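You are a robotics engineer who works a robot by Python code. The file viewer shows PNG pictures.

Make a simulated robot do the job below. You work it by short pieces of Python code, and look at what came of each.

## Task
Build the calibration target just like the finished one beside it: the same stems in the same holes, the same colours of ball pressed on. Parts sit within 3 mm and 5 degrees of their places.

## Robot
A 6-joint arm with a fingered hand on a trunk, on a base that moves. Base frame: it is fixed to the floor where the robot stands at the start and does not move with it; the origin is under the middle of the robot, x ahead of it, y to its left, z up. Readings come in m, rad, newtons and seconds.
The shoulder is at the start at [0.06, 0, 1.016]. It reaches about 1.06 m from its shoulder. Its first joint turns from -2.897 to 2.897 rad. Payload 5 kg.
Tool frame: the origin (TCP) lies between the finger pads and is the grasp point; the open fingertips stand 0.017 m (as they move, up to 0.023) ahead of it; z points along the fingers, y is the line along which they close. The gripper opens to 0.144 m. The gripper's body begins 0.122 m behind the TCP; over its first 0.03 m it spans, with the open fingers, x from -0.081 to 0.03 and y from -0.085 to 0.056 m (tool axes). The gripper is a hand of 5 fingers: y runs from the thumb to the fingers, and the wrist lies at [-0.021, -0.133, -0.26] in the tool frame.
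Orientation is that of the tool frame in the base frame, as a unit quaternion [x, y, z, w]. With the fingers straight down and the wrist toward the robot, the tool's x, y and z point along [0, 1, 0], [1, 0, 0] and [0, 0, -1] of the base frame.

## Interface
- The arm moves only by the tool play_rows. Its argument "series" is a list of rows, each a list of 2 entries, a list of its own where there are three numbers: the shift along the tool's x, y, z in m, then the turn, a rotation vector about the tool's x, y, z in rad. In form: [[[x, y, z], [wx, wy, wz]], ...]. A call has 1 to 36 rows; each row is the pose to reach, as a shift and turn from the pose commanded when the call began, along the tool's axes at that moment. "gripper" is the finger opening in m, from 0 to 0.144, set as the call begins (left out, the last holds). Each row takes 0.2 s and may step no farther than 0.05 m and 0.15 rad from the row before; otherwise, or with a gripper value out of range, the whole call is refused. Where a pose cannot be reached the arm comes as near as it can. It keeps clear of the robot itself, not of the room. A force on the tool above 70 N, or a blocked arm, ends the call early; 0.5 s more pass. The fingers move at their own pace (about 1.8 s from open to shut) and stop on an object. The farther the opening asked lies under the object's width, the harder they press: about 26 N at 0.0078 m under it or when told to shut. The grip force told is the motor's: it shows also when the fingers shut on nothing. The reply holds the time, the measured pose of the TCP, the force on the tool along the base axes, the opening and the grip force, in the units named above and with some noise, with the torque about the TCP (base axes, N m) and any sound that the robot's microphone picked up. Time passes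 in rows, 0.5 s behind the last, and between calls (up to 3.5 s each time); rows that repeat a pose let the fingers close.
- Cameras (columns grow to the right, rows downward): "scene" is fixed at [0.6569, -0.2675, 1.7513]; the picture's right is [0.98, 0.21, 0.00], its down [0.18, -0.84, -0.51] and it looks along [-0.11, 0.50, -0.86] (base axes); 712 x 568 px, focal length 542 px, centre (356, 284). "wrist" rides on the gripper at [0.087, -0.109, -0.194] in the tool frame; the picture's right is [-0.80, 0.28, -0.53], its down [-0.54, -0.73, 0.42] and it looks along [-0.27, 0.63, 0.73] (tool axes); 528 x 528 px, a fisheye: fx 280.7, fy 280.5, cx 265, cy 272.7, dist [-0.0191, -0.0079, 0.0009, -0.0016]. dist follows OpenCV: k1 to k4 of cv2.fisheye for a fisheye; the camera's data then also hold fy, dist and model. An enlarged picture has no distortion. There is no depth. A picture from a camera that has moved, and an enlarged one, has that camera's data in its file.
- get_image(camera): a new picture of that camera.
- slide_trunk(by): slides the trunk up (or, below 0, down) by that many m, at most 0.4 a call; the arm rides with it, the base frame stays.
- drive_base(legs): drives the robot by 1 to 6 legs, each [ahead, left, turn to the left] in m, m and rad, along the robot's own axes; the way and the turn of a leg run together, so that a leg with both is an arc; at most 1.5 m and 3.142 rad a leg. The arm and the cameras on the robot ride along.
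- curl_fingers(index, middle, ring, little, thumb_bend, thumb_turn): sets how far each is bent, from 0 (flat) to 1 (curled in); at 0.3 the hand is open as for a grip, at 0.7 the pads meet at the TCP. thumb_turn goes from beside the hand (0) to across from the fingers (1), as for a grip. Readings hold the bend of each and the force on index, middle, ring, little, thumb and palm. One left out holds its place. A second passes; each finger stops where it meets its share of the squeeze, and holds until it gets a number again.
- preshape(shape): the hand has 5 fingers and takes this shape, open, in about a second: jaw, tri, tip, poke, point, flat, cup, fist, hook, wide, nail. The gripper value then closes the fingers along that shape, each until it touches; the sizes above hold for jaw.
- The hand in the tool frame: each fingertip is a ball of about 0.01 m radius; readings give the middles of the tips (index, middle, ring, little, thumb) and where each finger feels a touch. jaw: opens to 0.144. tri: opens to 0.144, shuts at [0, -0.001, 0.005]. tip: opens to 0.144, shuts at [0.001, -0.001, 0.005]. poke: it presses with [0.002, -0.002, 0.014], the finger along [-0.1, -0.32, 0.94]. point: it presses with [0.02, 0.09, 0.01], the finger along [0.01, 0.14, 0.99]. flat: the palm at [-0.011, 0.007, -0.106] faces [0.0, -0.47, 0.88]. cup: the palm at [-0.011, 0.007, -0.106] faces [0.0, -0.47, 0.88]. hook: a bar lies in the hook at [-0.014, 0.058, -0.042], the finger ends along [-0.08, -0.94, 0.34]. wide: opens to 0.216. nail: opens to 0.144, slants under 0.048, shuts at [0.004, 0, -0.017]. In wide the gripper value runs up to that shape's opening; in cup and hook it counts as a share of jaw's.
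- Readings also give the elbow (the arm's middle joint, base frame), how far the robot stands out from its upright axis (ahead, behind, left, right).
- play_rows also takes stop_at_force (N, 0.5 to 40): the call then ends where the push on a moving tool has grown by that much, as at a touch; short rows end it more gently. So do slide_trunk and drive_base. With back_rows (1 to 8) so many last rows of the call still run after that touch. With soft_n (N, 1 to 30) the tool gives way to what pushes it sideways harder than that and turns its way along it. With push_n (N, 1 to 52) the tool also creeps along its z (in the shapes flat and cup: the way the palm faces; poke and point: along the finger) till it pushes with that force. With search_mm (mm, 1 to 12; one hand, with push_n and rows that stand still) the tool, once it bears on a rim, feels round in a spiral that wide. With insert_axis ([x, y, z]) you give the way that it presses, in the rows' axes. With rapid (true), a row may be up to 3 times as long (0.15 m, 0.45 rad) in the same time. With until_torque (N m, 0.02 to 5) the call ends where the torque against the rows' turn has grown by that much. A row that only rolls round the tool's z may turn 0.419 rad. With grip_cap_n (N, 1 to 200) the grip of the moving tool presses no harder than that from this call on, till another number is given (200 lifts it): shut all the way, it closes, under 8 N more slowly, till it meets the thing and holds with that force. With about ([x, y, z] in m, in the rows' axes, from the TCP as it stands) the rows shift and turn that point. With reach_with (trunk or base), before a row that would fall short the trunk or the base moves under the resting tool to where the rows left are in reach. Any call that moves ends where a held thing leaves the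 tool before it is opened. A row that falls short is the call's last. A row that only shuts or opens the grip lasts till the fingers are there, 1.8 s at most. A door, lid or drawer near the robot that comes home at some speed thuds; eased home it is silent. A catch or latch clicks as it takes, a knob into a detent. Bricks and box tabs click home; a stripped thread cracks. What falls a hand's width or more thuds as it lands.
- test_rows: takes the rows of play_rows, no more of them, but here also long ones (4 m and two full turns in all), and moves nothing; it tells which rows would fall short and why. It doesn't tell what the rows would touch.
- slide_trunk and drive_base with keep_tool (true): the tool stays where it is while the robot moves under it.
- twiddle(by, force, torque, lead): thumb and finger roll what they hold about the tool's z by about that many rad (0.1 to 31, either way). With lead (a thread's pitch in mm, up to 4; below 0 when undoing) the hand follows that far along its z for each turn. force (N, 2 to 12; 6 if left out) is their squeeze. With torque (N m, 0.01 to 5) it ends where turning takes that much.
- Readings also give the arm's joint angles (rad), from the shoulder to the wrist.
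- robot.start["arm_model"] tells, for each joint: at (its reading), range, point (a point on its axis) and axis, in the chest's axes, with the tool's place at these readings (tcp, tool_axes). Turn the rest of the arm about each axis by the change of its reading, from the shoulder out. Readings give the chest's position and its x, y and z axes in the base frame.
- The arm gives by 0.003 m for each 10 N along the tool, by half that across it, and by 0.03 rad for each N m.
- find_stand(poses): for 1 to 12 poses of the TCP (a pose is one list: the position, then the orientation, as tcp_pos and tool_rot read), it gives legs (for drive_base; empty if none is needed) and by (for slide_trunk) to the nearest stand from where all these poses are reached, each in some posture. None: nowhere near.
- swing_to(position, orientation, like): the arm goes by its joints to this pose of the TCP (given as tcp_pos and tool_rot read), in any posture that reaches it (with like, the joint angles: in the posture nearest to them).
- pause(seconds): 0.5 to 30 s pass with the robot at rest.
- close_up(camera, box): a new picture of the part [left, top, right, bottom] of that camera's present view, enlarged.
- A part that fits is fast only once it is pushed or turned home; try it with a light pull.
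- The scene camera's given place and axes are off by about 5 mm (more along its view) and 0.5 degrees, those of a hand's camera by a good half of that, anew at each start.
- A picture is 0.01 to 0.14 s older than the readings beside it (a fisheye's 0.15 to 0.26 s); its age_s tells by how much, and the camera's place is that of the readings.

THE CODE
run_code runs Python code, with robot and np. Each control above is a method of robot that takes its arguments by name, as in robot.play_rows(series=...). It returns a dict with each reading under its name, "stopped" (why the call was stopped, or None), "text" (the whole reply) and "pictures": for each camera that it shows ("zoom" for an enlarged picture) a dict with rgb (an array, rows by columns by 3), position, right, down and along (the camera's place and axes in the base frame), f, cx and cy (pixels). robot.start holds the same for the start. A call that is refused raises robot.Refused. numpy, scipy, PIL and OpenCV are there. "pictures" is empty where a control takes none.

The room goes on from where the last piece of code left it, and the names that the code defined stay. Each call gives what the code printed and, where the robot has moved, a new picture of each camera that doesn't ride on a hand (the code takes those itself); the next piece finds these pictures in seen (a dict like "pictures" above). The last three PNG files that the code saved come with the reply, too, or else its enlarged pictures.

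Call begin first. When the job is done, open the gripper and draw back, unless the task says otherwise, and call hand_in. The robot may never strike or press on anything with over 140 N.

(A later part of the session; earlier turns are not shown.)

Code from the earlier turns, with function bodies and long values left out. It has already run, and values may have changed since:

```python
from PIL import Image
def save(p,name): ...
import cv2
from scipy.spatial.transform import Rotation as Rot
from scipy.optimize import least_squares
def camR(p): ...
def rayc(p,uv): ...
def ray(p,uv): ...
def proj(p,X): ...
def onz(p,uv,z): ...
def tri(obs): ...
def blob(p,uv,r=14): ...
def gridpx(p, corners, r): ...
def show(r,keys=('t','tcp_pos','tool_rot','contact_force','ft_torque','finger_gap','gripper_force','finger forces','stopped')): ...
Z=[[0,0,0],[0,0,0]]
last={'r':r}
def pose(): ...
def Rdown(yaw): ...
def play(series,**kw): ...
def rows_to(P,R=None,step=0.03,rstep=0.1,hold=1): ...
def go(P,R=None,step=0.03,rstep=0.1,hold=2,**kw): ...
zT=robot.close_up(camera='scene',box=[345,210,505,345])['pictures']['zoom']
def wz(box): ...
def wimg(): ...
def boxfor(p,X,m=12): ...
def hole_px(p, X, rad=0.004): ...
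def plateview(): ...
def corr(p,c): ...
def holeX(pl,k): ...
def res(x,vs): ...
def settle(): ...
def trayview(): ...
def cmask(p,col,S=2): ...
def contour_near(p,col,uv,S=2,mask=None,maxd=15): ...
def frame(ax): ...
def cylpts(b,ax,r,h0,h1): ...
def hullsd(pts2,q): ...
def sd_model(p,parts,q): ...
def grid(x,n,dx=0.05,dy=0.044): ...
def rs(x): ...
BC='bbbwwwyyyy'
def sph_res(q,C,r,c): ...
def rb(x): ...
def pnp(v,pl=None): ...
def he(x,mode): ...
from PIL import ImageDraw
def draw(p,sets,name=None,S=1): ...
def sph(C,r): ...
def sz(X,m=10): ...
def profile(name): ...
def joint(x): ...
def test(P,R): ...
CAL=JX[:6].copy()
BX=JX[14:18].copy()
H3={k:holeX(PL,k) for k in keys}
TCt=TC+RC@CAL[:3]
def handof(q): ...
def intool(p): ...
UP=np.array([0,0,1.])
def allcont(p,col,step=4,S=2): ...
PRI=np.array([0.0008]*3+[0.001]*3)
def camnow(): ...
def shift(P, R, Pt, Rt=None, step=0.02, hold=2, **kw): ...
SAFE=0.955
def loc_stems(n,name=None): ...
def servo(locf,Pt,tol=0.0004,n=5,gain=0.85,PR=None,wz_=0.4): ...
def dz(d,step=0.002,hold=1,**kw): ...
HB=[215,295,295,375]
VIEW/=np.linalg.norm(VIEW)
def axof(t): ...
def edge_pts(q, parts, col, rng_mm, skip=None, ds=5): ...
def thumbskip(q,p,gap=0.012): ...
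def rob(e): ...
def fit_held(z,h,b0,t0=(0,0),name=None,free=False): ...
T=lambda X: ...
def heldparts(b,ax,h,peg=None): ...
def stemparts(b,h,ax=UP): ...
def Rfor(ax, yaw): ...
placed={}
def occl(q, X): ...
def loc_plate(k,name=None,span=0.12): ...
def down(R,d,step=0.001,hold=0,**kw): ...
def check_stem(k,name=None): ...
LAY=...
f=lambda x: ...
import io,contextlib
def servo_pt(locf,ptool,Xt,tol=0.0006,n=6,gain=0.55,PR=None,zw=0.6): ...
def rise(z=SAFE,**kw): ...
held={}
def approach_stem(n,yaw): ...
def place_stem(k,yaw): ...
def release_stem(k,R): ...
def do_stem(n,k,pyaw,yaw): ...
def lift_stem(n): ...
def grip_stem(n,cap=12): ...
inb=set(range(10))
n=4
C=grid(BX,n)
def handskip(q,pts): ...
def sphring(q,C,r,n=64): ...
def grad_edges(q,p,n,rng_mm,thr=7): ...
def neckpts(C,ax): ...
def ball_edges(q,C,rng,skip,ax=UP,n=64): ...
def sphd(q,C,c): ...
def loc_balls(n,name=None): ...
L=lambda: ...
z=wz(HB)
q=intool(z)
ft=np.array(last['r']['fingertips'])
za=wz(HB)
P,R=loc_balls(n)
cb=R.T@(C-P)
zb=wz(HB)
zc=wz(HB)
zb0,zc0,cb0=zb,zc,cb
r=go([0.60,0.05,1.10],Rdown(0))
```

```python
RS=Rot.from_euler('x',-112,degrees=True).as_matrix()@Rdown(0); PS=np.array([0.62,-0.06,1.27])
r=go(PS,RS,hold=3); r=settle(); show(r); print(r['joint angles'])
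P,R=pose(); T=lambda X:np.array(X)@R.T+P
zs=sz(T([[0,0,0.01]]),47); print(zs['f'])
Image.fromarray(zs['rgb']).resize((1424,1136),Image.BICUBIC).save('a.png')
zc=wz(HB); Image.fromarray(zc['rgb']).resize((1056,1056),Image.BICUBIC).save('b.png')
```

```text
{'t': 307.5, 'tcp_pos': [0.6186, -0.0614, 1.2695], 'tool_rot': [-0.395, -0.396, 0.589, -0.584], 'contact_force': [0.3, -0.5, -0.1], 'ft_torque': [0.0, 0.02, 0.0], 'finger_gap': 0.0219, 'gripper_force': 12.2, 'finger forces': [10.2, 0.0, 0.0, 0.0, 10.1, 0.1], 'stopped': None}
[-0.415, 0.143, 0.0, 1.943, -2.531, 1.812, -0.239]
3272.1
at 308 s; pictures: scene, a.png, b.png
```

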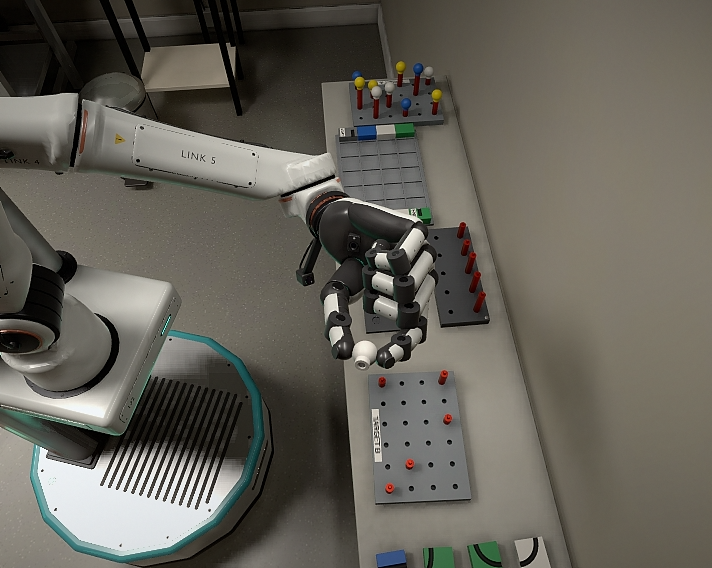

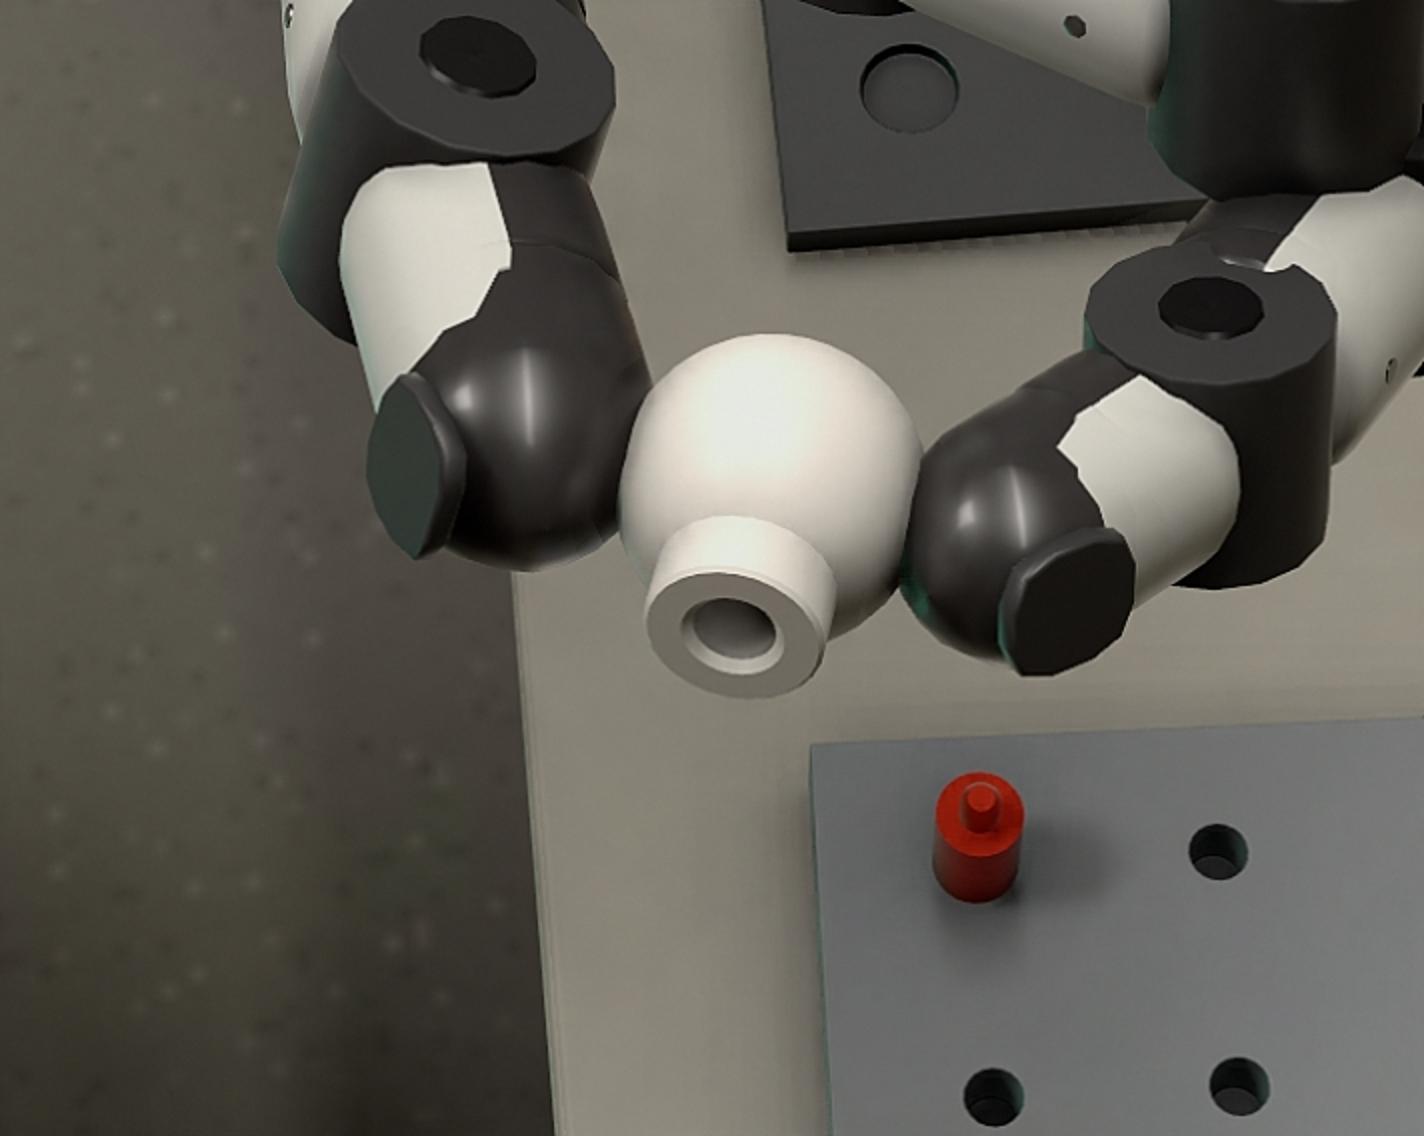

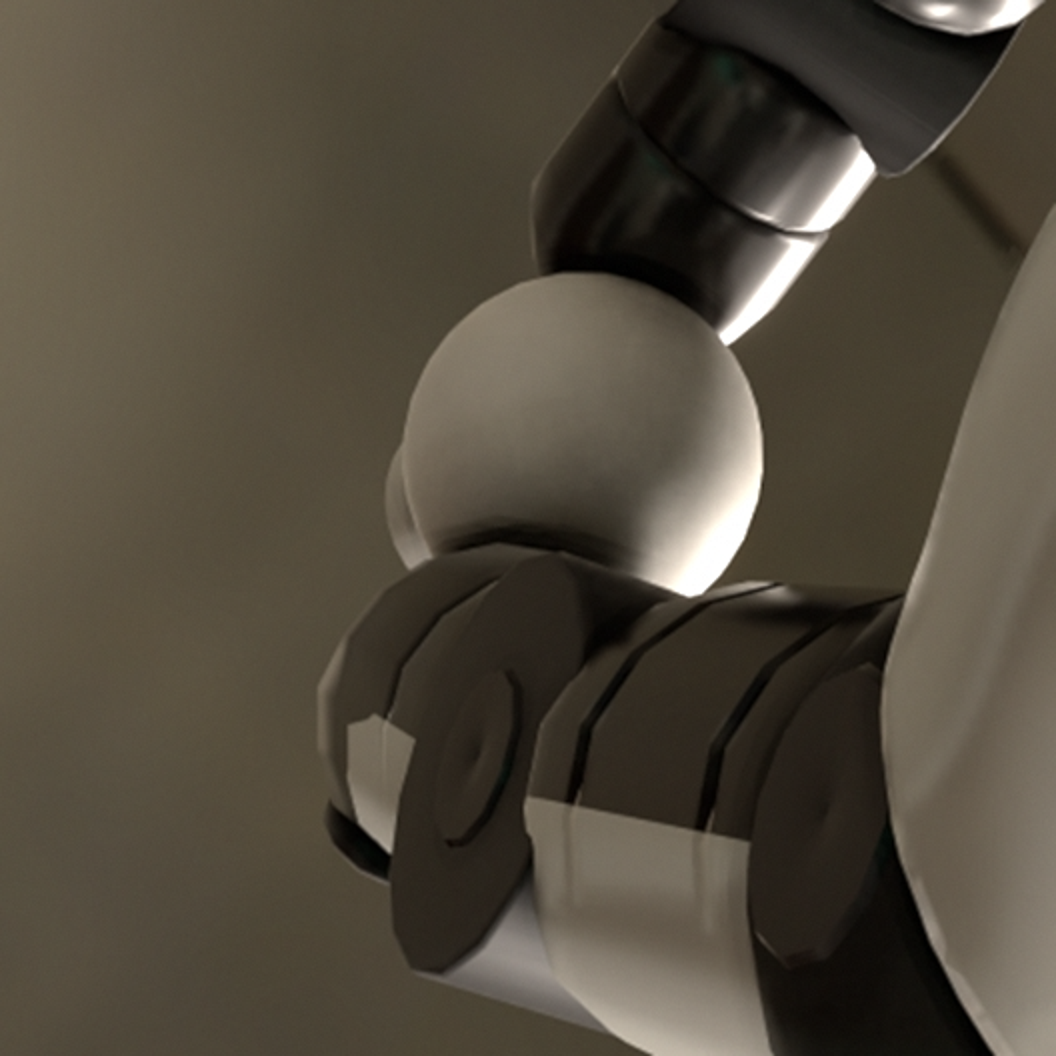

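```python
def ring_edges(q,X,rng,keep=None,thr=6):
    p=proj(q,X); t=np.roll(p,-1,0)-np.roll(p,1,0); nr=np.c_[t[:,1],-t[:,0]]; nr/=np.linalg.norm(nr,axis=1)[:,None]
    ok=np.ones(len(p),bool) if keep is None else keep(p)
    return grad_edges(q,p[ok],nr[ok],rng,thr)
def circ(C,ax,r): return cylpts(C,ax,r,0,0)[:48]
def toolcam(z,P,R):
    q=dict(z); q['position']=R.T@(z['position']-P); q['right'],q['down'],q['along']=(R.T@camR(z)).T; return q
NK=dict(L=0.0165,r=0.0074,m=0.00415)
def thumb25(q,p):
    T=np.r_[sph([0.0005,-0.0205,0.004],0.0125),sph([0.001,-0.031,-0.027],0.0145)]
    return hullsd(proj(q,T),p)<0
def fit_ball(zw,c0,zs=None,PR=None,t0=(0,0),name=None,free=False,tsig=3.0):
    q=intool(zw); mw=q['f']/0.25/1000
    x=np.r_[c0,t0,NK['L'],NK['r'],NK['m'],0,0,0]
    if zs is not None:
        qs=toolcam(zs,*PR); ms=qs['f']/np.linalg.norm(qs['position'])/1000; ks=ms/(qs['f']/0.25/1000)
        # coarse: slide the outline over the picture's gradient
        g=cv2.GaussianBlur(zs['rgb'].astype(np.float32),(0,0),1.5); G=np.sqrt((cv2.Sobel(g,cv2.CV_32F,1,0)**2+cv2.Sobel(g,cv2.CV_32F,0,1)**2).sum(2)); G=np.minimum(G,60)
        N=c0-axof(t0)*NK['L']; pts=np.r_[proj(qs,sphring(qs,c0,0.0125)),proj(qs,circ(N,axof(t0),NK['r'])),proj(qs,circ(N,axof(t0),NK['m']))]; best=None
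        for du in range(-50,51):
            for dv in range(-50,51):
                v=G[np.clip((pts[:,1]+dv).round().astype(int),0,567),np.clip((pts[:,0]+du).round().astype(int),0,711)].sum()
                if best is None or v>best[0]: best=(v,du,dv)
        x[8:]=(qs['right']*best[1]+qs['down']*best[2])/ms/1000
    for it,rng in enumerate((2.5,1.0,0.5,0.35)):
        C_,ax=x[:3],axof(x[3:5]); nk=lambda x:cylpts(x[:3],axof(x[3:5]),x[6],-x[5]+0.0002,-0.009)
        eb=ring_edges(q,sphring(q,C_,0.0125,96),rng,lambda p:(hullsd(proj(q,nk(x)),p)>0.6*mw)&~thumb25(q,p),4)
        en=ring_edges(q,cylpts(C_-ax*(x[5]-0.0002),ax,x[6],0,0)[:48],min(rng,0.7),lambda p:(sphd(q,C_,p)>0.6)&~thumb25(q,p),3) if it>0 else np.zeros((0,2))
        if zs is not None:
            Cs=C_+x[8:]; N=Cs-ax*x[5]
            sb_=ring_edges(qs,sphring(qs,Cs,0.0125,96),min(rng,1.0)*ks,lambda p:(hullsd(proj(qs,nk(x)+x[8:]),p)>0.8*ms)&(np.abs(p[:,0]-proj(qs,Cs)[0,0])<11*ms))
            so=ring_edges(qs,circ(N,ax,x[6]-0.0001),min(rng,1.0)*ks,lambda p:sphd(qs,Cs,p)>0.5); sm=ring_edges(qs,circ(N,ax,x[7]),min(rng,0.5)*ks)
        def f(x):
            C_,ax=x[:3],axof(x[3:5]); o=[0.3*rob(sphd(q,C_,eb)/0.08),[(C_-c0)@VIEW/0.00005],(x[5:8]-[NK['L'],NK['r'],NK['m']])/(0.002 if free else 1e-5),(x[3:5]-t0)/np.radians(tsig)]
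            if len(en): o.append(0.6*rob(hullsd(proj(q,nk(x)),en)/mw/0.08))
            if zs is None: o.append(x[8:]*1000)
            else:
                Cs=C_+x[8:]; N=Cs-ax*x[5]
                o+=[0.3*rob(sphd(qs,Cs,sb_)/0.08),0.4*rob(hullsd(proj(qs,circ(N,ax,x[6]-0.0001)),so)/ms/0.08),0.3*rob(hullsd(proj(qs,circ(N,ax,x[7])),sm)/ms/0.1),x[8:]/0.01]
            return np.concatenate(o)
        x=least_squares(f,x,x_scale=[.001]*3+[.05]*2+[.001]*6,max_nfev=30).x
    C_,ax=x[:3],axof(x[3:5])
    print('ball',(C_*1000).round(2),'tilt',np.degrees(x[3:5]).round(2),'neck',(x[5:8]*1000).round(2),'sceneoff',(x[8:]*1000).round(1),'n',len(eb),len(en),'med',np.median(np.abs(sphd(q,C_,eb))).round(2))
    if name:
        def dots(a,ps):
            im=Image.fromarray(a); d=ImageDraw.Draw(im)
            for a in np.vstack(ps)*2+0.5: d.ellipse([a[0]-1,a[1]-1,a[0]+1,a[1]+1],fill='red')
            return np.array(im)
        A=dots(draw(q,[(sphring(q,C_,0.0125),'lime'),(nk(x),'lime')],None,2),[eb,en])[200:760,300:860]
        if zs is not None:
            Cs=C_+x[8:]; N=Cs-ax*x[5]; B=dots(draw(qs,[(sphring(qs,Cs,0.0125),'lime'),(circ(N,ax,x[6]),'lime'),(circ(N,ax,x[7]),'lime')],None,2),[sb_,so,sm])
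            u,v=(proj(qs,Cs)[0]*2).astype(int); u=np.clip(u,280,1424-280); v=np.clip(v,280,1136-280); A=np.hstack([A,B[v-280:v+280,u-280:u+280]])
        Image.fromarray(A).save(name)
    return C_,ax,x
c0=cb0+np.array([0,0.0012,0])
bc,bax,x=fit_ball(zc,c0,zs,(P,R),name='a.png',free=True,tsig=10)
```

```text
ball [0.82 1.93 6.12] tilt [-0.84 -0.35] neck [16.02  7.    4.09] sceneoff [-1.8  0.1 -5.6] n 52 10 med 0.03
at 308 s; pictures: a.png
```

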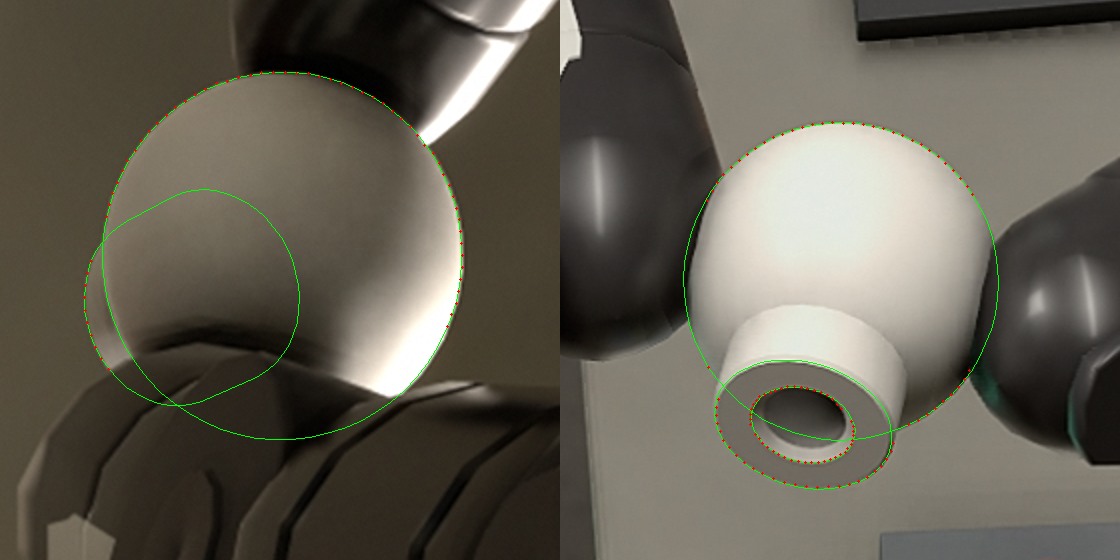

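```python
NK.update(L=0.016,r=0.007,m=0.0041)
held.update(c=bc,ax=bax,c0=c0)
r=go([0.62,0.02,1.08],Rdown(0))
def ball_over(k,yaw):
    h=placed[k]; top=H3[k]+UP*h; Rq=Rfor(held['ax'],yaw); nb=held['c']-held['ax']*0.016
    X=top+UP*0.02-Rq@nb
    go([X[0],X[1],max(SAFE,X[2]+0.03)],Rq,hold=0); go(X+UP*0.015,Rq,step=0.02,hold=0); r=go(X,Rq,step=0.005,hold=2,stop_at_force=4); assert not r['stopped']
    bc,bax,x=fit_ball(wz(HB),held['c'],t0=held['ax'][:2]/-held['ax'][2],tsig=1.5,name='a.png'); held.update(c=bc,ax=bax)
    nb=bc-bax*0.016; L=lambda:loc_plate(k)
    P,R=L(); Rq=Rfor(bax,yaw); shift(P,R,top+UP*0.0105-Rq@nb,Rq,step=0.004)
    P,R=servo_pt(L,nb,top+UP*0.0094,tol=0.0005,zw=0.4); print('lean',np.degrees(R@bax)[:2])
    return P,R
def ball_state(k,name=None):
    P,R=loc_plate(k); z=wz(HB)
    bc,bax,x=fit_ball(z,held['c'],t0=held['ax'][:2]/-held['ax'][2],tsig=3,name=name)
    top=H3[k]+UP*placed[k]; q=intool(z)
    # height of the ball if it is on the stem's axis
    d=R@(bc-TCt); d/=np.linalg.norm(d); o=P+R@TCt; t=((top-o)[:2]@d[:2])/(d[:2]@d[:2]); Xb=o+t*d
    print('neck rel stem top (by hand)',((P+R@(held['c']-held['ax']*0.016)-top)*1000).round(2),' ball rel seat (by ray)',((Xb-top-UP*0.016)*1000).round(2))
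    return P,R
k=(0,5); P,R=ball_over(k,-35)
r=down(R,0.012,stop_at_force=3); print(r['text']); r=settle(); print(r['mean force'])
P,R=ball_state(k,'b.png')
```

```text
ball [0.67 1.63 6.22] tilt [-0.66 -0.79] neck [16.   7.   4.1] sceneoff [0. 0. 0.] n 52 9 med 0.03
plate [-1.2  0.8 -1.4 -1.3 -0.7 -0.4] holes 8 emax 0.04 hole in tool [ 2.99  2.48 64.46]
  servo 3 err [-0.35 -0.09  0.44] plate [-0.3  1.4 -0.6 -0.8  1.1 -0.2] holes 8 emax 0.03 hole in tool [ 0.88  2.06 51.18]
lean [ 0.0495 -0.1176]
STOPPED: stopped in row 12: the force on the tool changed by as much as was asked; the commanded pose now lies on the row's line, as far along as the tool got
t: 323.4
tcp_pos: [0.6244, 0.0742, 0.8604]
tool_rot: [0.888, 0.46, -0.009, -0.005]
contact_force: [-0.3, 0.1, 1.0]
ft_torque: [0.01, -0.01, -0.01]
finger_gap: 0.023
gripper_force: 12.1
shape: tip
bend: [0.64, 1.0, 1.0, 1.0, 0.64, 1.0]
finger forces: [10.4, 0.0, 0.0, 0.0, 10.2, 0.0]
fingertips: [[0.0006, 0.0196, 0.005], [-0.0123, -0.003, -0.0841], [-0.0352, -0.0064, -0.0929], [-0.0517, -0.0084, -0.1002], [0.0014, -0.02, 0.0039]]
touch: [[0.0001, 0.0124, 0.0046], -, -, -, [0.0013, -0.0116, 0.0049]]
joint angles: [-0.286, 0.241, 0.0, 2.009, -1.058, 0.773, 1.332]
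elbow: [0.1767, 0.0342, 1.3498]
joints allow a turn about the tool's z of: [3.142, -0.524]
trunk travel left (down, up): [-0.425, 0.165]
robot x, y, heading: [-0.0003, -0.002, 0.002]
stands out: [0.687, 0.319, 0.319, 0.319]
chest position: [0.0015, 0.0017, 1.0159]
chest axes: [[1.0, 0.0, -0.0009], [0.0, 1.0, -0.0007], [0.0009, 0.0007, 1.0]]
heard: snap
stopped in row 12: the force on the tool changed by as much as was asked; the commanded pose now lies on the row's line, as far along as the tool got
[-0.12, -0.32, 1.49]
plate [-0.4  1.2 -0.9 -1.6  0.8 -0.1] holes 8 emax 0.02 hole in tool [ 0.24  2.54 42.78]
ball [0.69 1.57 6.26] tilt [-0.48 -1.18] neck [16.   7.   4.1] sceneoff [0. 0. 0.] n 52 9 med 0.03
neck rel stem top (by hand) [0.19 0.89 0.56]  ball rel seat (by ray) [ 0.4   0.11 -0.66]
at 324 s; pictures: scene, a.png, b.png
```

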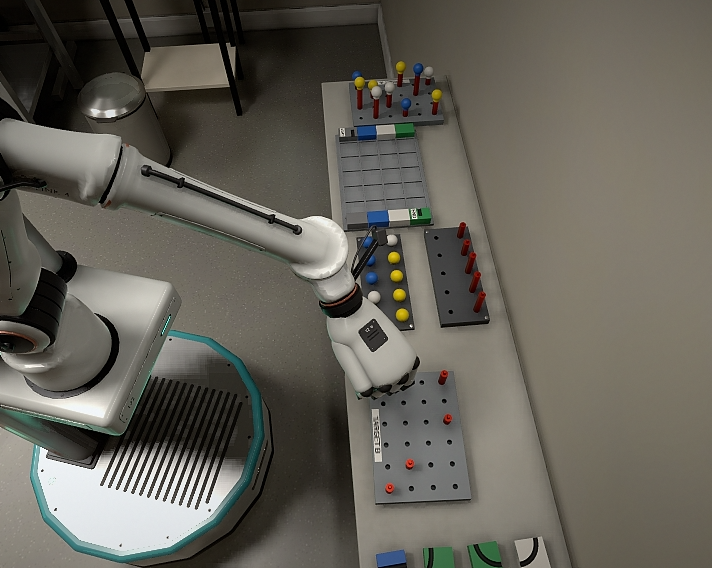

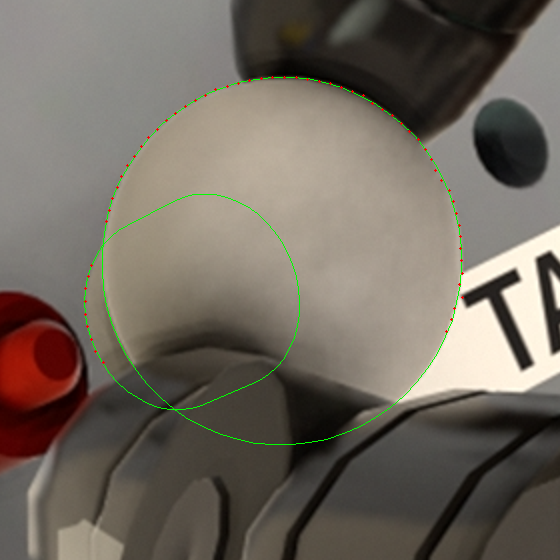

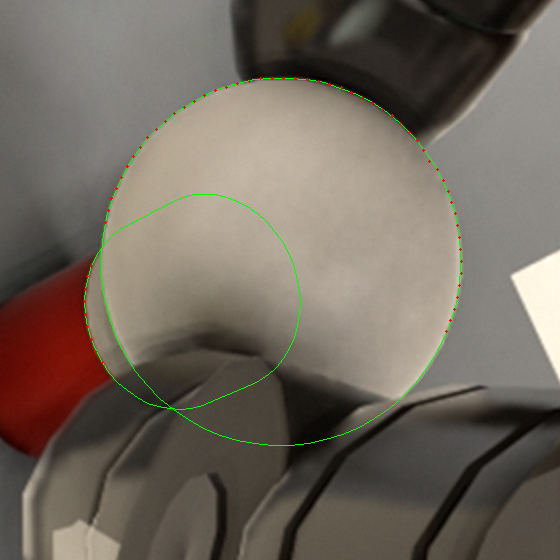

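```python
r=play([Z]*8,push_n=10); print(r['contact_force'],r.get('heard'),r['text'][-60:])
P,R=ball_state(k); za=wz(HB)
r=down(R,-0.0045,hold=2); print(r['mean force']); P,R=ball_state(k); zb=wz(HB)
r=down(R,-0.004,step=0.0007,stop_at_force=5); r=settle(); print(r['mean force']); P,R=ball_state(k); zc=wz(HB)
Image.fromarray(np.hstack([z['rgb'] for z in(za,zb,zc)])).save('a.png')
```

```text
[-0.9, -0.5, 10.6] None , 0.0, -0.0004], [0.0, 1.0, -0.0006], [0.0004, 0.0006, 1.0]]
plate [ 0.7  0.7 -1.9  0.8  0.8 -0.3] holes 7 emax 0.02 hole in tool [-0.06  2.05 41.42]
ball [0.23 1.99 5.85] tilt [-0.24 -0.03] neck [16.   7.   4.1] sceneoff [0. 0. 0.] n 53 9 med 0.03
neck rel stem top (by hand) [ 0.66  0.83 -0.81]  ball rel seat (by ray) [ 0.68  0.19 -0.49]
[-0.25, 0.0, 2.14]
plate [ 0.   1.1 -1.  -0.7  0.1 -0.5] holes 8 emax 0.02 hole in tool [ 0.82  2.25 42.22]
ball [0.68 1.76 6.15] tilt [-1.22 -0.78] neck [16.   7.   4.1] sceneoff [0. 0. 0.] n 52 9 med 0.03
neck rel stem top (by hand) [0.07 0.25 0.01]  ball rel seat (by ray) [ 0.22  0.06 -0.04]
[0.46, -0.34, -0.19]
plate [-0.2  2.2 -0.8  1.3  0.4  0.1] holes 8 emax 0.02 hole in tool [ 1.    2.39 44.28]
ball [0.84 1.66 6.27] tilt [-0.5  -1.46] neck [16.   7.   4.1] sceneoff [0. 0. 0.] n 51 10 med 0.02
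neck rel stem top (by hand) [-0.11  0.18  2.07]  ball rel seat (by ray) [0.09 0.02 1.65]
at 329 s; pictures: scene, a.png
```

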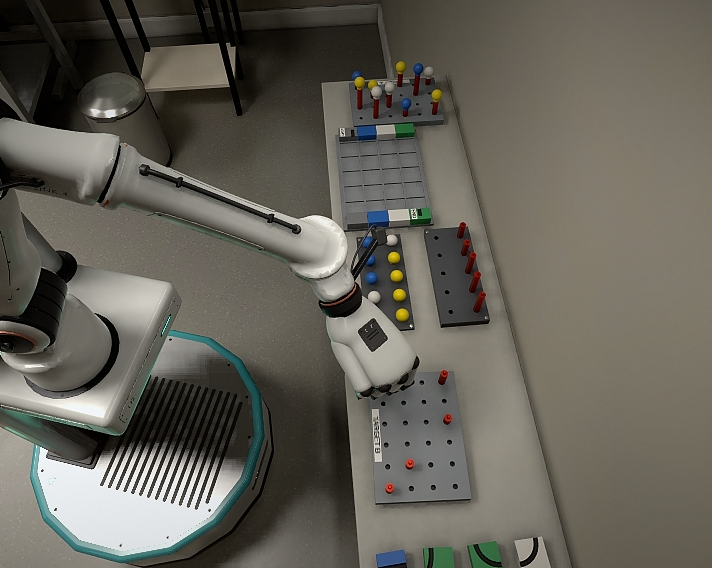

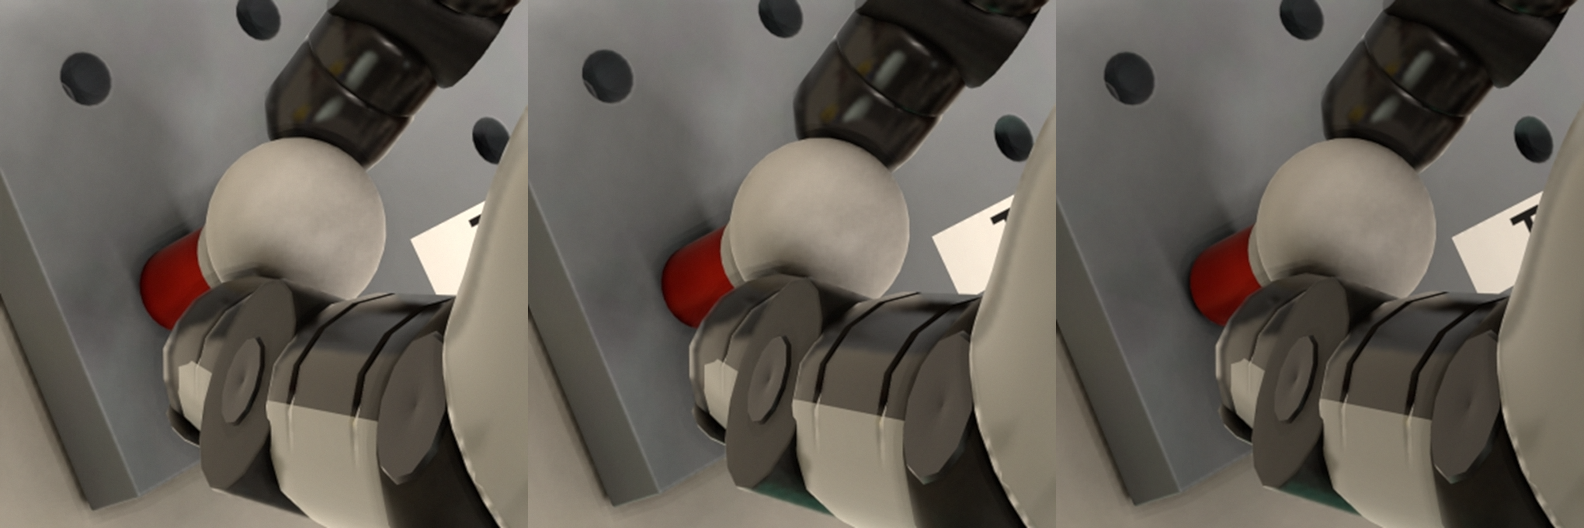

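```python
balls={}
def release_ball(k,R,col):
    r=play([Z]*3,gripper=0.038); r=down(R,-0.04,step=0.007,hold=2); balls[k]=col
    P,R=loc_plate(k); q0=last['q']; h=placed[k]; p=camnow(); z=wz(boxfor(p,np.array([H3[k],H3[k]+UP*(h+0.025)]),20)); q=dict(z)
    for a in('position','right','down','along'): q[a]=q0[a]
    C=H3[k]+UP*(h+0.016); o=np.zeros(2)
    for rng in(2.0,0.6):
        c=ball_edges(q,C+np.r_[o,0],rng,handskip); o=least_squares(lambda o:rob(sphd(q,C+np.r_[o,0],c)/0.1),o,x_scale=0.001).x
    print('BALL',k,col,'off mm',(o*1000).round(2),len(c))
    draw(q,[(sphring(q,C,0.0125),'lime'),(cylpts(H3[k],UP,0.0062,0,h),'lime')],'c.png')
r=down(R,0.007,stop_at_force=3); show(r); release_ball(k,R,'w')
```

```text
STOPPED: stopped in row 6: the force on the tool changed by as much as was asked; the commanded pose now lies on the row's line, as far along as the tool got
{'t': 330.7, 'tcp_pos': [0.6246, 0.0731, 0.861], 'tool_rot': [0.888, 0.459, -0.009, -0.005], 'contact_force': [-0.4, 0.3, 1.5], 'ft_torque': [-0.02, 0.02, -0.01], 'finger_gap': 0.0223, 'gripper_force': 11.8, 'finger forces': [10.7, 0.0, 0.0, 0.1, 10.8, 0.0], 'stopped': "stopped in row 6: the force on the tool changed by as much as was asked; the commanded pose now lies on the row's line, as far along as the tool got"}
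plate [ 0.5  1.3 -0.1  0.1  0.8 -1.4] holes 8 emax 0.02 hole in tool [ 1.29  3.25 81.97]
BALL (0, 5) w off mm [0.24 0.15] 43
at 335 s; pictures: scene, c.png
```

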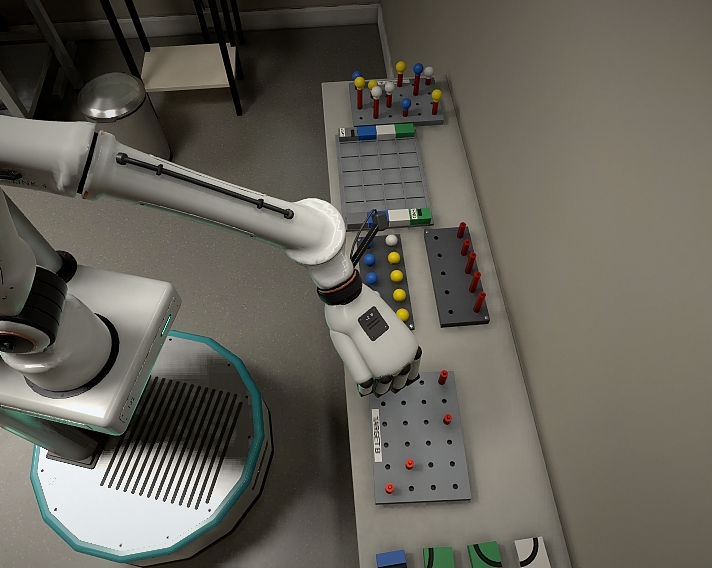

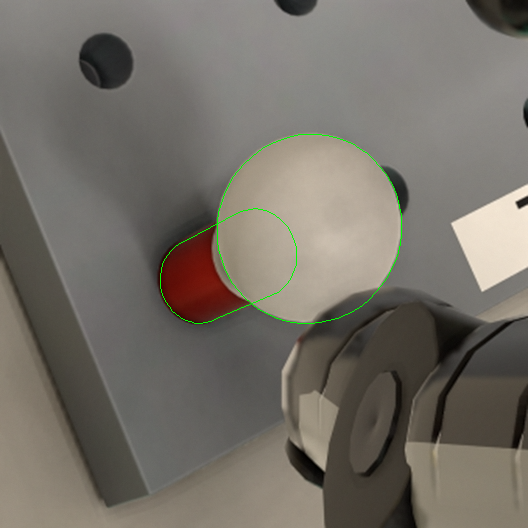

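```python
def loc_balls(n,name=None):
    p=camnow(); C=grid(BX,n)
    near=[m for m in range(10) if np.linalg.norm(grid(BX,m)-C)<0.105 and m in inb]
    z=wz(boxfor(p,np.array([grid(BX,m) for m in near]),24)); q0=corr(z,CAL); y=np.zeros(6); off=np.zeros(2)
    for rng in(3.0,1.5,0.8):
        q=corr(q0,y); E={m:ball_edges(q,grid(BX,m)+(m==n)*np.r_[off,0],rng,handskip) for m in inb}; E={m:c for m,c in E.items() if len(c)>10}
        def f(x):
            q=corr(q0,x[:6]); return np.concatenate([0.2*rob(sphd(q,grid(BX,m)+(m==n)*np.r_[x[6:],0],c)/0.1) for m,c in E.items()]+[(x[:6]-BPRI)/PRI,x[6:]/0.0006])
        x=least_squares(f,np.r_[y,off],x_scale=0.001,max_nfev=20).x; y=x[:6]; off=x[6:]
    q=corr(q0,y); P,R=handof(q); P=P-np.r_[off,0]
    print('balls',(y*1000).round(1),'off',(off*1000).round(2),{m:(len(c),round(float(np.median(np.abs(sphd(q,grid(BX,m)+(m==n)*np.r_[off,0],c)))),2)) for m,c in E.items()},'ball in tool',(R.T@(C-P)*1000).round(2))
    if name: draw(q,[(sphring(q,grid(BX,m)+(m==n)*np.r_[off,0],0.0125),'lime') for m in inb],name,1)
    return P,R
BPRI=np.zeros(6)
def servo_pt(locf,ptool,Xt,tol=0.0006,n=6,gain=0.55,PR=None,zw=0.6):
    Xt=np.array(Xt,float)
    for i in range(n+1):
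        with contextlib.redirect_stdout(io.StringIO()) as o: P,R=PR if (i==0 and PR is not None) else locf()
        e=Xt-(P+R@ptool)
        if (np.hypot(e[0],e[1])<tol and abs(e[2])*zw<tol) or i==n:
            print('  servo',i,'err',(e*1000).round(2),o.getvalue().strip()); return P,R
        g=1.0 if np.linalg.norm(e)>0.003 else (0.75 if np.linalg.norm(e)>0.0015 else gain)
        r=shift(P,R,P+g*e,hold=2,step=0.006)
        F=r.get('mean force',r['contact_force'])
        assert np.linalg.norm(F)<6,r['text']
        if F[2]>1.3: print('  light touch',F,r['finger forces']); down(R,-0.0015,hold=1); Xt[2]+=0.0006
BPIN=np.array([0.0008,0.0013,0.0066])
def pick_ball(n,yaw=-23):
    C=grid(BX,n); Rp=Rdown(yaw); L=lambda:loc_balls(n)
    rise(); go([C[0],C[1],SAFE],Rp,hold=0); go(C+UP*0.055,Rp,step=0.02,hold=2)
    assert last['r']['finger_gap']>0.034
    P,R=L(); r=shift(P,R,C+UP*0.028-Rp@BPIN,Rp,step=0.005,stop_at_force=4); assert not r['stopped']
    P,R=servo_pt(L,BPIN,C+UP*0.028,tol=0.0012)
    r=shift(P,R,C+UP*0.002-R@BPIN,step=0.005,stop_at_force=4); assert not r['stopped']
    P,R=servo_pt(L,BPIN,C,tol=0.0005,zw=0.8)
    r=play([Z]*8,gripper=0.0,grip_cap_n=12); t=r['touch']; print('grip',r['finger_gap'],r['finger forces'],r['mean force'],t)
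    assert t[0] and t[4] and 0.021<t[0][1]-t[4][1]<0.029
    P,R=loc_balls(n,'b.png'); c0=R.T@(C-P)
    r=down(R,-0.008,step=0.002); r=down(R,-0.04,step=0.01); rise(); r=settle(); assert min(r['finger forces'][0],r['finger forces'][4])>5
    inb.discard(n); bc,bax,x=fit_ball(wz(HB),c0,name='a.png',tsig=2.5); held.update(c=bc,ax=bax,c0=c0,col=BC[n])
def put_ball(k,yaw):
    assert LAY[k][1]==held['col'] and abs(LAY[k][0]-placed[k])<1e-6
    P,R=ball_over(k,yaw)
    r=down(R,0.013,stop_at_force=3.5); snap='snap' in r['text']; print('snap',snap,[l for l in r['text'].split('\n') if 'heard' in l]); r=settle(); print(r['mean force'])
    P,R=loc_plate(k); d=(P+R@(held['c']-held['ax']*0.016)-H3[k]-UP*placed[k])*1000; print('neck rel top',d)
    if d[2]>2.5: ball_state(k,'b.png'); print('NOT ON'); return False
    r=play([Z]*7,push_n=9); s2='snap' in r['text']; print('press',r['contact_force'],s2)
    r=down(R,-0.004,hold=2); print(r['mean force']); P,R=ball_state(k,'b.png')
    if not(snap or s2): print('NO SNAP'); return False
    release_ball(k,R,held['col']); return True
pick_ball(9)
```

```text
balls [-0.8  0.9 -0.7 -0.4 -0.4 -0. ] off [ 0.   -0.05] {1: (34, 0.06), 2: (61, 0.05), 3: (64, 0.03), 6: (26, 0.04), 7: (64, 0.07), 8: (64, 0.03), 9: (46, 0.03)} ball in tool [ 2.68  1.94 57.28]
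  servo 0 err [-0.52  0.69  0.42] balls [-1.   0.5 -0.5 -0.3 -0.3  0.2] off [-0.01  0.05] {1: (28, 0.05), 2: (63, 0.04), 3: (62, 0.03), 6: (21, 0.05), 7: (64, 0.05), 8: (60, 0.03), 9: (40, 0.04)} ball in tool [ 1.28  0.54 34.18]
  servo 6 err [ 0.22  0.09 -0.44] balls [-0.9 -0.3 -0.4  0.4 -0.6 -0.5] off [-0.2   0.07] {1: (22, 0.08), 2: (63, 0.05), 3: (57, 0.04), 6: (11, 0.03), 7: (64, 0.05), 8: (56, 0.05), 9: (51, 0.07)} ball in tool [0.97 1.47 7.04]
grip 0.0194 [10.0, 0.1, 0.0, 0.0, 10.2, 0.0] [-0.42, 0.01, 0.14] [[0.0005, 0.0137, 0.0062], None, None, None, [0.0006, -0.0114, 0.0063]]
balls [-0.9 -0.4 -0.3  0.3 -0.6 -0.5] off [0.62 0.04] {1: (22, 0.07), 2: (63, 0.04), 3: (57, 0.04), 6: (11, 0.04), 7: (64, 0.05), 8: (56, 0.06), 9: (44, 0.11)} ball in tool [1.34 2.34 7.11]
ball [1.51 2.47 7.12] tilt [-1.17 -1.65] neck [16.   7.   4.1] sceneoff [0. 0. 0.] n 51 11 med 0.03
at 354 s; pictures: scene, b.png, a.png
```

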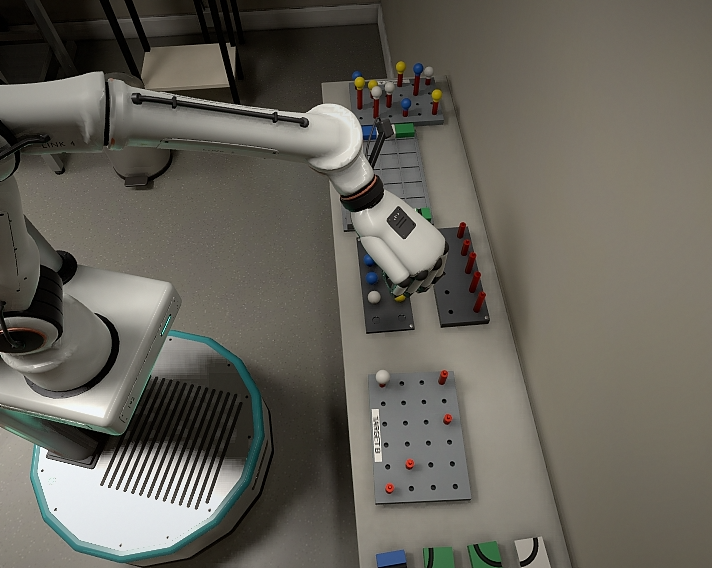

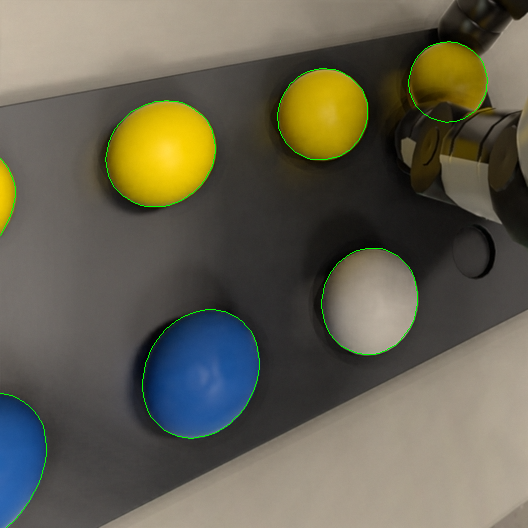

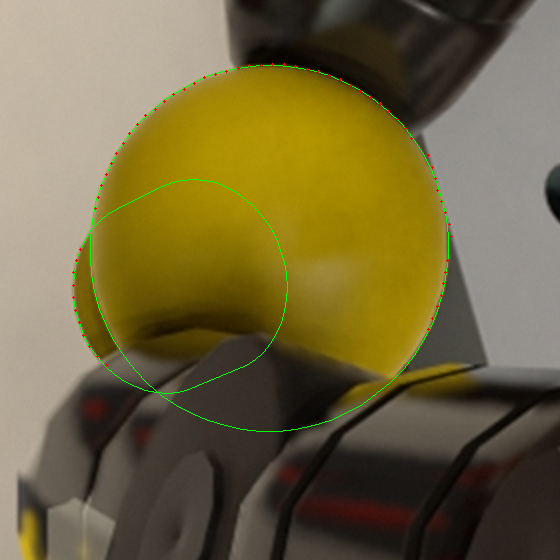

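```python
print(put_ball((1,1),20))
```

```text
ball [1.52 2.26 7.23] tilt [-0.91 -1.59] neck [16.   7.   4.1] sceneoff [0. 0. 0.] n 53 11 med 0.03
plate [-1.3  1.3  0.4 -1.  -1.6  1.4] holes 15 emax 0.06 hole in tool [ 2.84  4.81 63.51]
  servo 2 err [-0.18 -0.41 -0.5 ] plate [-0.4 -0.3 -0.7 -0.2 -0.3 -0.2] holes 15 emax 0.02 hole in tool [ 1.89  3.18 53.12]
lean [-0.0461 -0.0949]
STOPPED: stopped in row 12: the force on the tool changed by as much as was asked; the commanded pose now lies on the row's line, as far along as the tool got
snap True ['heard: snap']
[0.14, 0.22, 1.84]
plate [-0.3 -0.6 -0.4  0.5  1.2  0.3] holes 14 emax 0.03 hole in tool [ 2.41  4.04 43.7 ]
neck rel top [-0.5968 -0.5655  0.5131]
press [0.0, -0.3, 8.2] False
[-0.2, -0.15, 2.25]
plate [-0.3 -0.6 -0.4  0.6  1.4  0.3] holes 15 emax 0.03 hole in tool [ 2.56  3.96 43.44]
ball [1.72 2.54 7.17] tilt [-1.59 -1.78] neck [16.   7.   4.1] sceneoff [0. 0. 0.] n 53 11 med 0.03
neck rel stem top (by hand) [-0.49 -0.69  0.25]  ball rel seat (by ray) [-0.17 -0.47  0.13]
plate [-0.6  0.1 -0.9  1.   1.3 -0.3] holes 17 emax 0.04 hole in tool [ 2.5   4.25 82.03]
BALL (1, 1) y off mm [ 0.03 -0.27] 45
True
at 372 s; pictures: scene, a.png, b.png, c.png
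```

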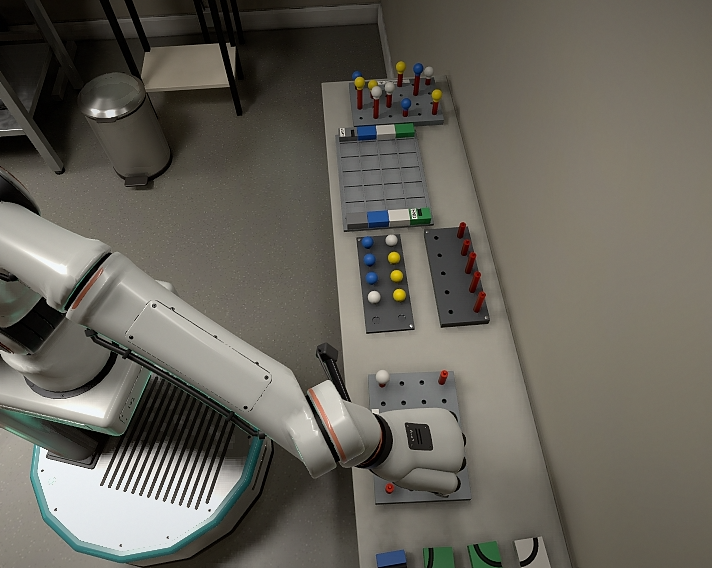

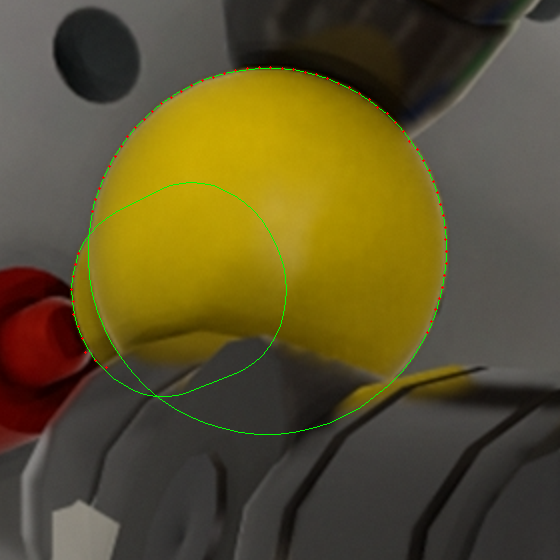

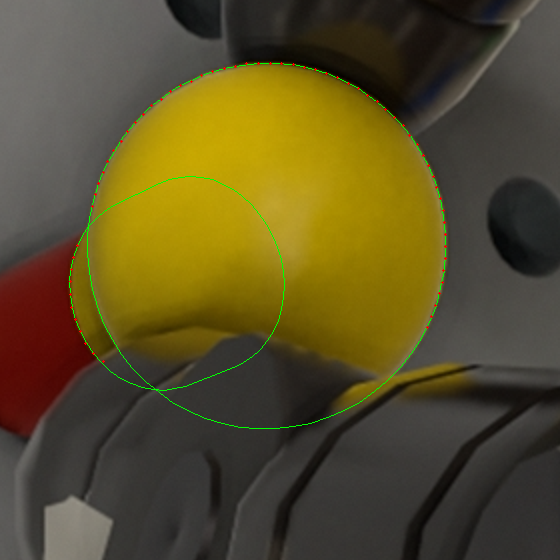

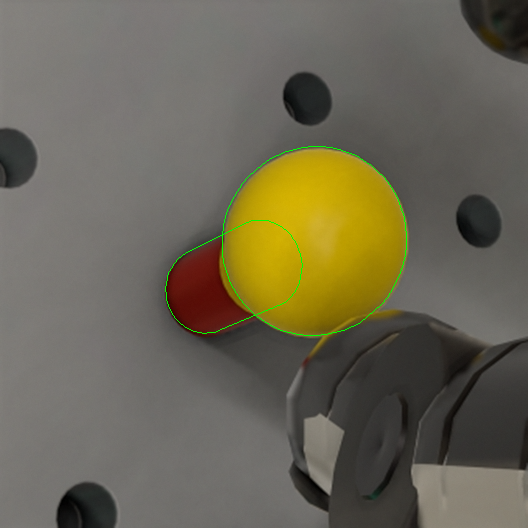

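```python
BPIN=np.array([0.0005,0.0012,0.0063])
pick_ball(2); assert np.degrees(np.hypot(*held['ax'][:2]))<5
print(put_ball((0,0),18))
```

```text
balls [ 0.2  0.7 -0.2  0.  -0.2 -0.8] off [-0.22 -0.01] {0: (64, 0.11), 1: (64, 0.04), 2: (43, 0.15), 3: (41, 0.04), 5: (64, 0.05), 6: (55, 0.04), 7: (52, 0.05), 8: (28, 0.05)} ball in tool [ 2.9  -1.78 56.17]
  servo 1 err [-0.    0.05  0.02] balls [ 0.4  0.7  0.3 -0.3 -0.  -0.1] off [-0.39 -0.02] {0: (64, 0.08), 1: (60, 0.04), 2: (39, 0.13), 3: (38, 0.05), 5: (64, 0.04), 6: (54, 0.04), 7: (52, 0.05), 8: (19, 0.05)} ball in tool [ 0.58  1.02 34.28]
  servo 5 err [-0.08  0.13 -0.03] balls [ 0.2  0.7 -0.3 -0.1  0.  -0.3] off [-0.07 -0.03] {0: (64, 0.06), 1: (56, 0.05), 2: (51, 0.08), 5: (59, 0.06), 6: (53, 0.0), 7: (51, 0.01), 8: (12, 0.08)} ball in tool [0.59 1.08 6.33]
grip 0.0198 [11.5, 0.1, 0.1, 0.1, 11.2, 0.1] [-0.07, 0.02, 0.07] [[0.0008, 0.0111, 0.005], None, None, None, [0.0011, -0.0136, 0.0042]]
balls [ 0.2  0.6 -0.4 -0.2  0.  -0.4] off [-0.55  0.16] {0: (64, 0.05), 1: (56, 0.04), 2: (42, 0.12), 3: (13, 0.06), 5: (59, 0.05), 6: (53, 0.02), 7: (49, 0.08), 8: (13, 0.07)} ball in tool [0.73 0.57 6.35]
ball [1.52 1.04 6.44] tilt [-1.66 -0.87] neck [16.   7.   4.1] sceneoff [0. 0. 0.] n 52 10 med 0.11
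ball [0.85 0.89 6.25] tilt [-0.71 -0.99] neck [16.   7.   4.1] sceneoff [0. 0. 0.] n 51 9 med 0.06
plate [ 0.3  0.9 -0.5 -1.   0.6 -0.6] holes 12 emax 0.01 hole in tool [ 6.19  3.3  62.57]
  servo 5 err [ 0.13  0.41 -0.11] plate [-0.   0.5 -0.5  0.5  1.   0.5] holes 12 emax 0.03 hole in tool [ 1.84  1.88 51.74]
lean [-0.129   0.1025]
STOPPED: stopped in row 13: the force on the tool changed by as much as was asked; the commanded pose now lies on the row's line, as far along as the tool got
snap True ['heard: snap']
[0.0, -0.17, 0.45]
plate [-0.   0.1 -0.8 -0.3 -0.3 -0.1] holes 11 emax 0.01 hole in tool [ 1.87  1.6  42.34]
neck rel top [ 0.0421 -0.5271  0.1216]
press [0.1, -1.0, 9.2] False
[0.77, 0.6, 2.37]
plate [ 0.   0.5 -1.1 -0.5 -0.6  0.9] holes 11 emax 0.01 hole in tool [ 1.27  1.6  41.88]
ball [0.33 0.71 6.12] tilt [-1.19 -1.03] neck [16.   7.   4.1] sceneoff [0. 0. 0.] n 51 9 med 0.06
neck rel stem top (by hand) [-0.19  0.04 -0.35]  ball rel seat (by ray) [-0.2  -0.51 -0.29]
plate [ 0.6  1.3 -1.1  1.5  2.1  1. ] holes 12 emax 0.02 hole in tool [ 2.36  2.16 80.58]
BALL (0, 0) b off mm [ 0.01 -0.49] 41
True
at 413 s; pictures: scene, a.png, b.png, c.png
```

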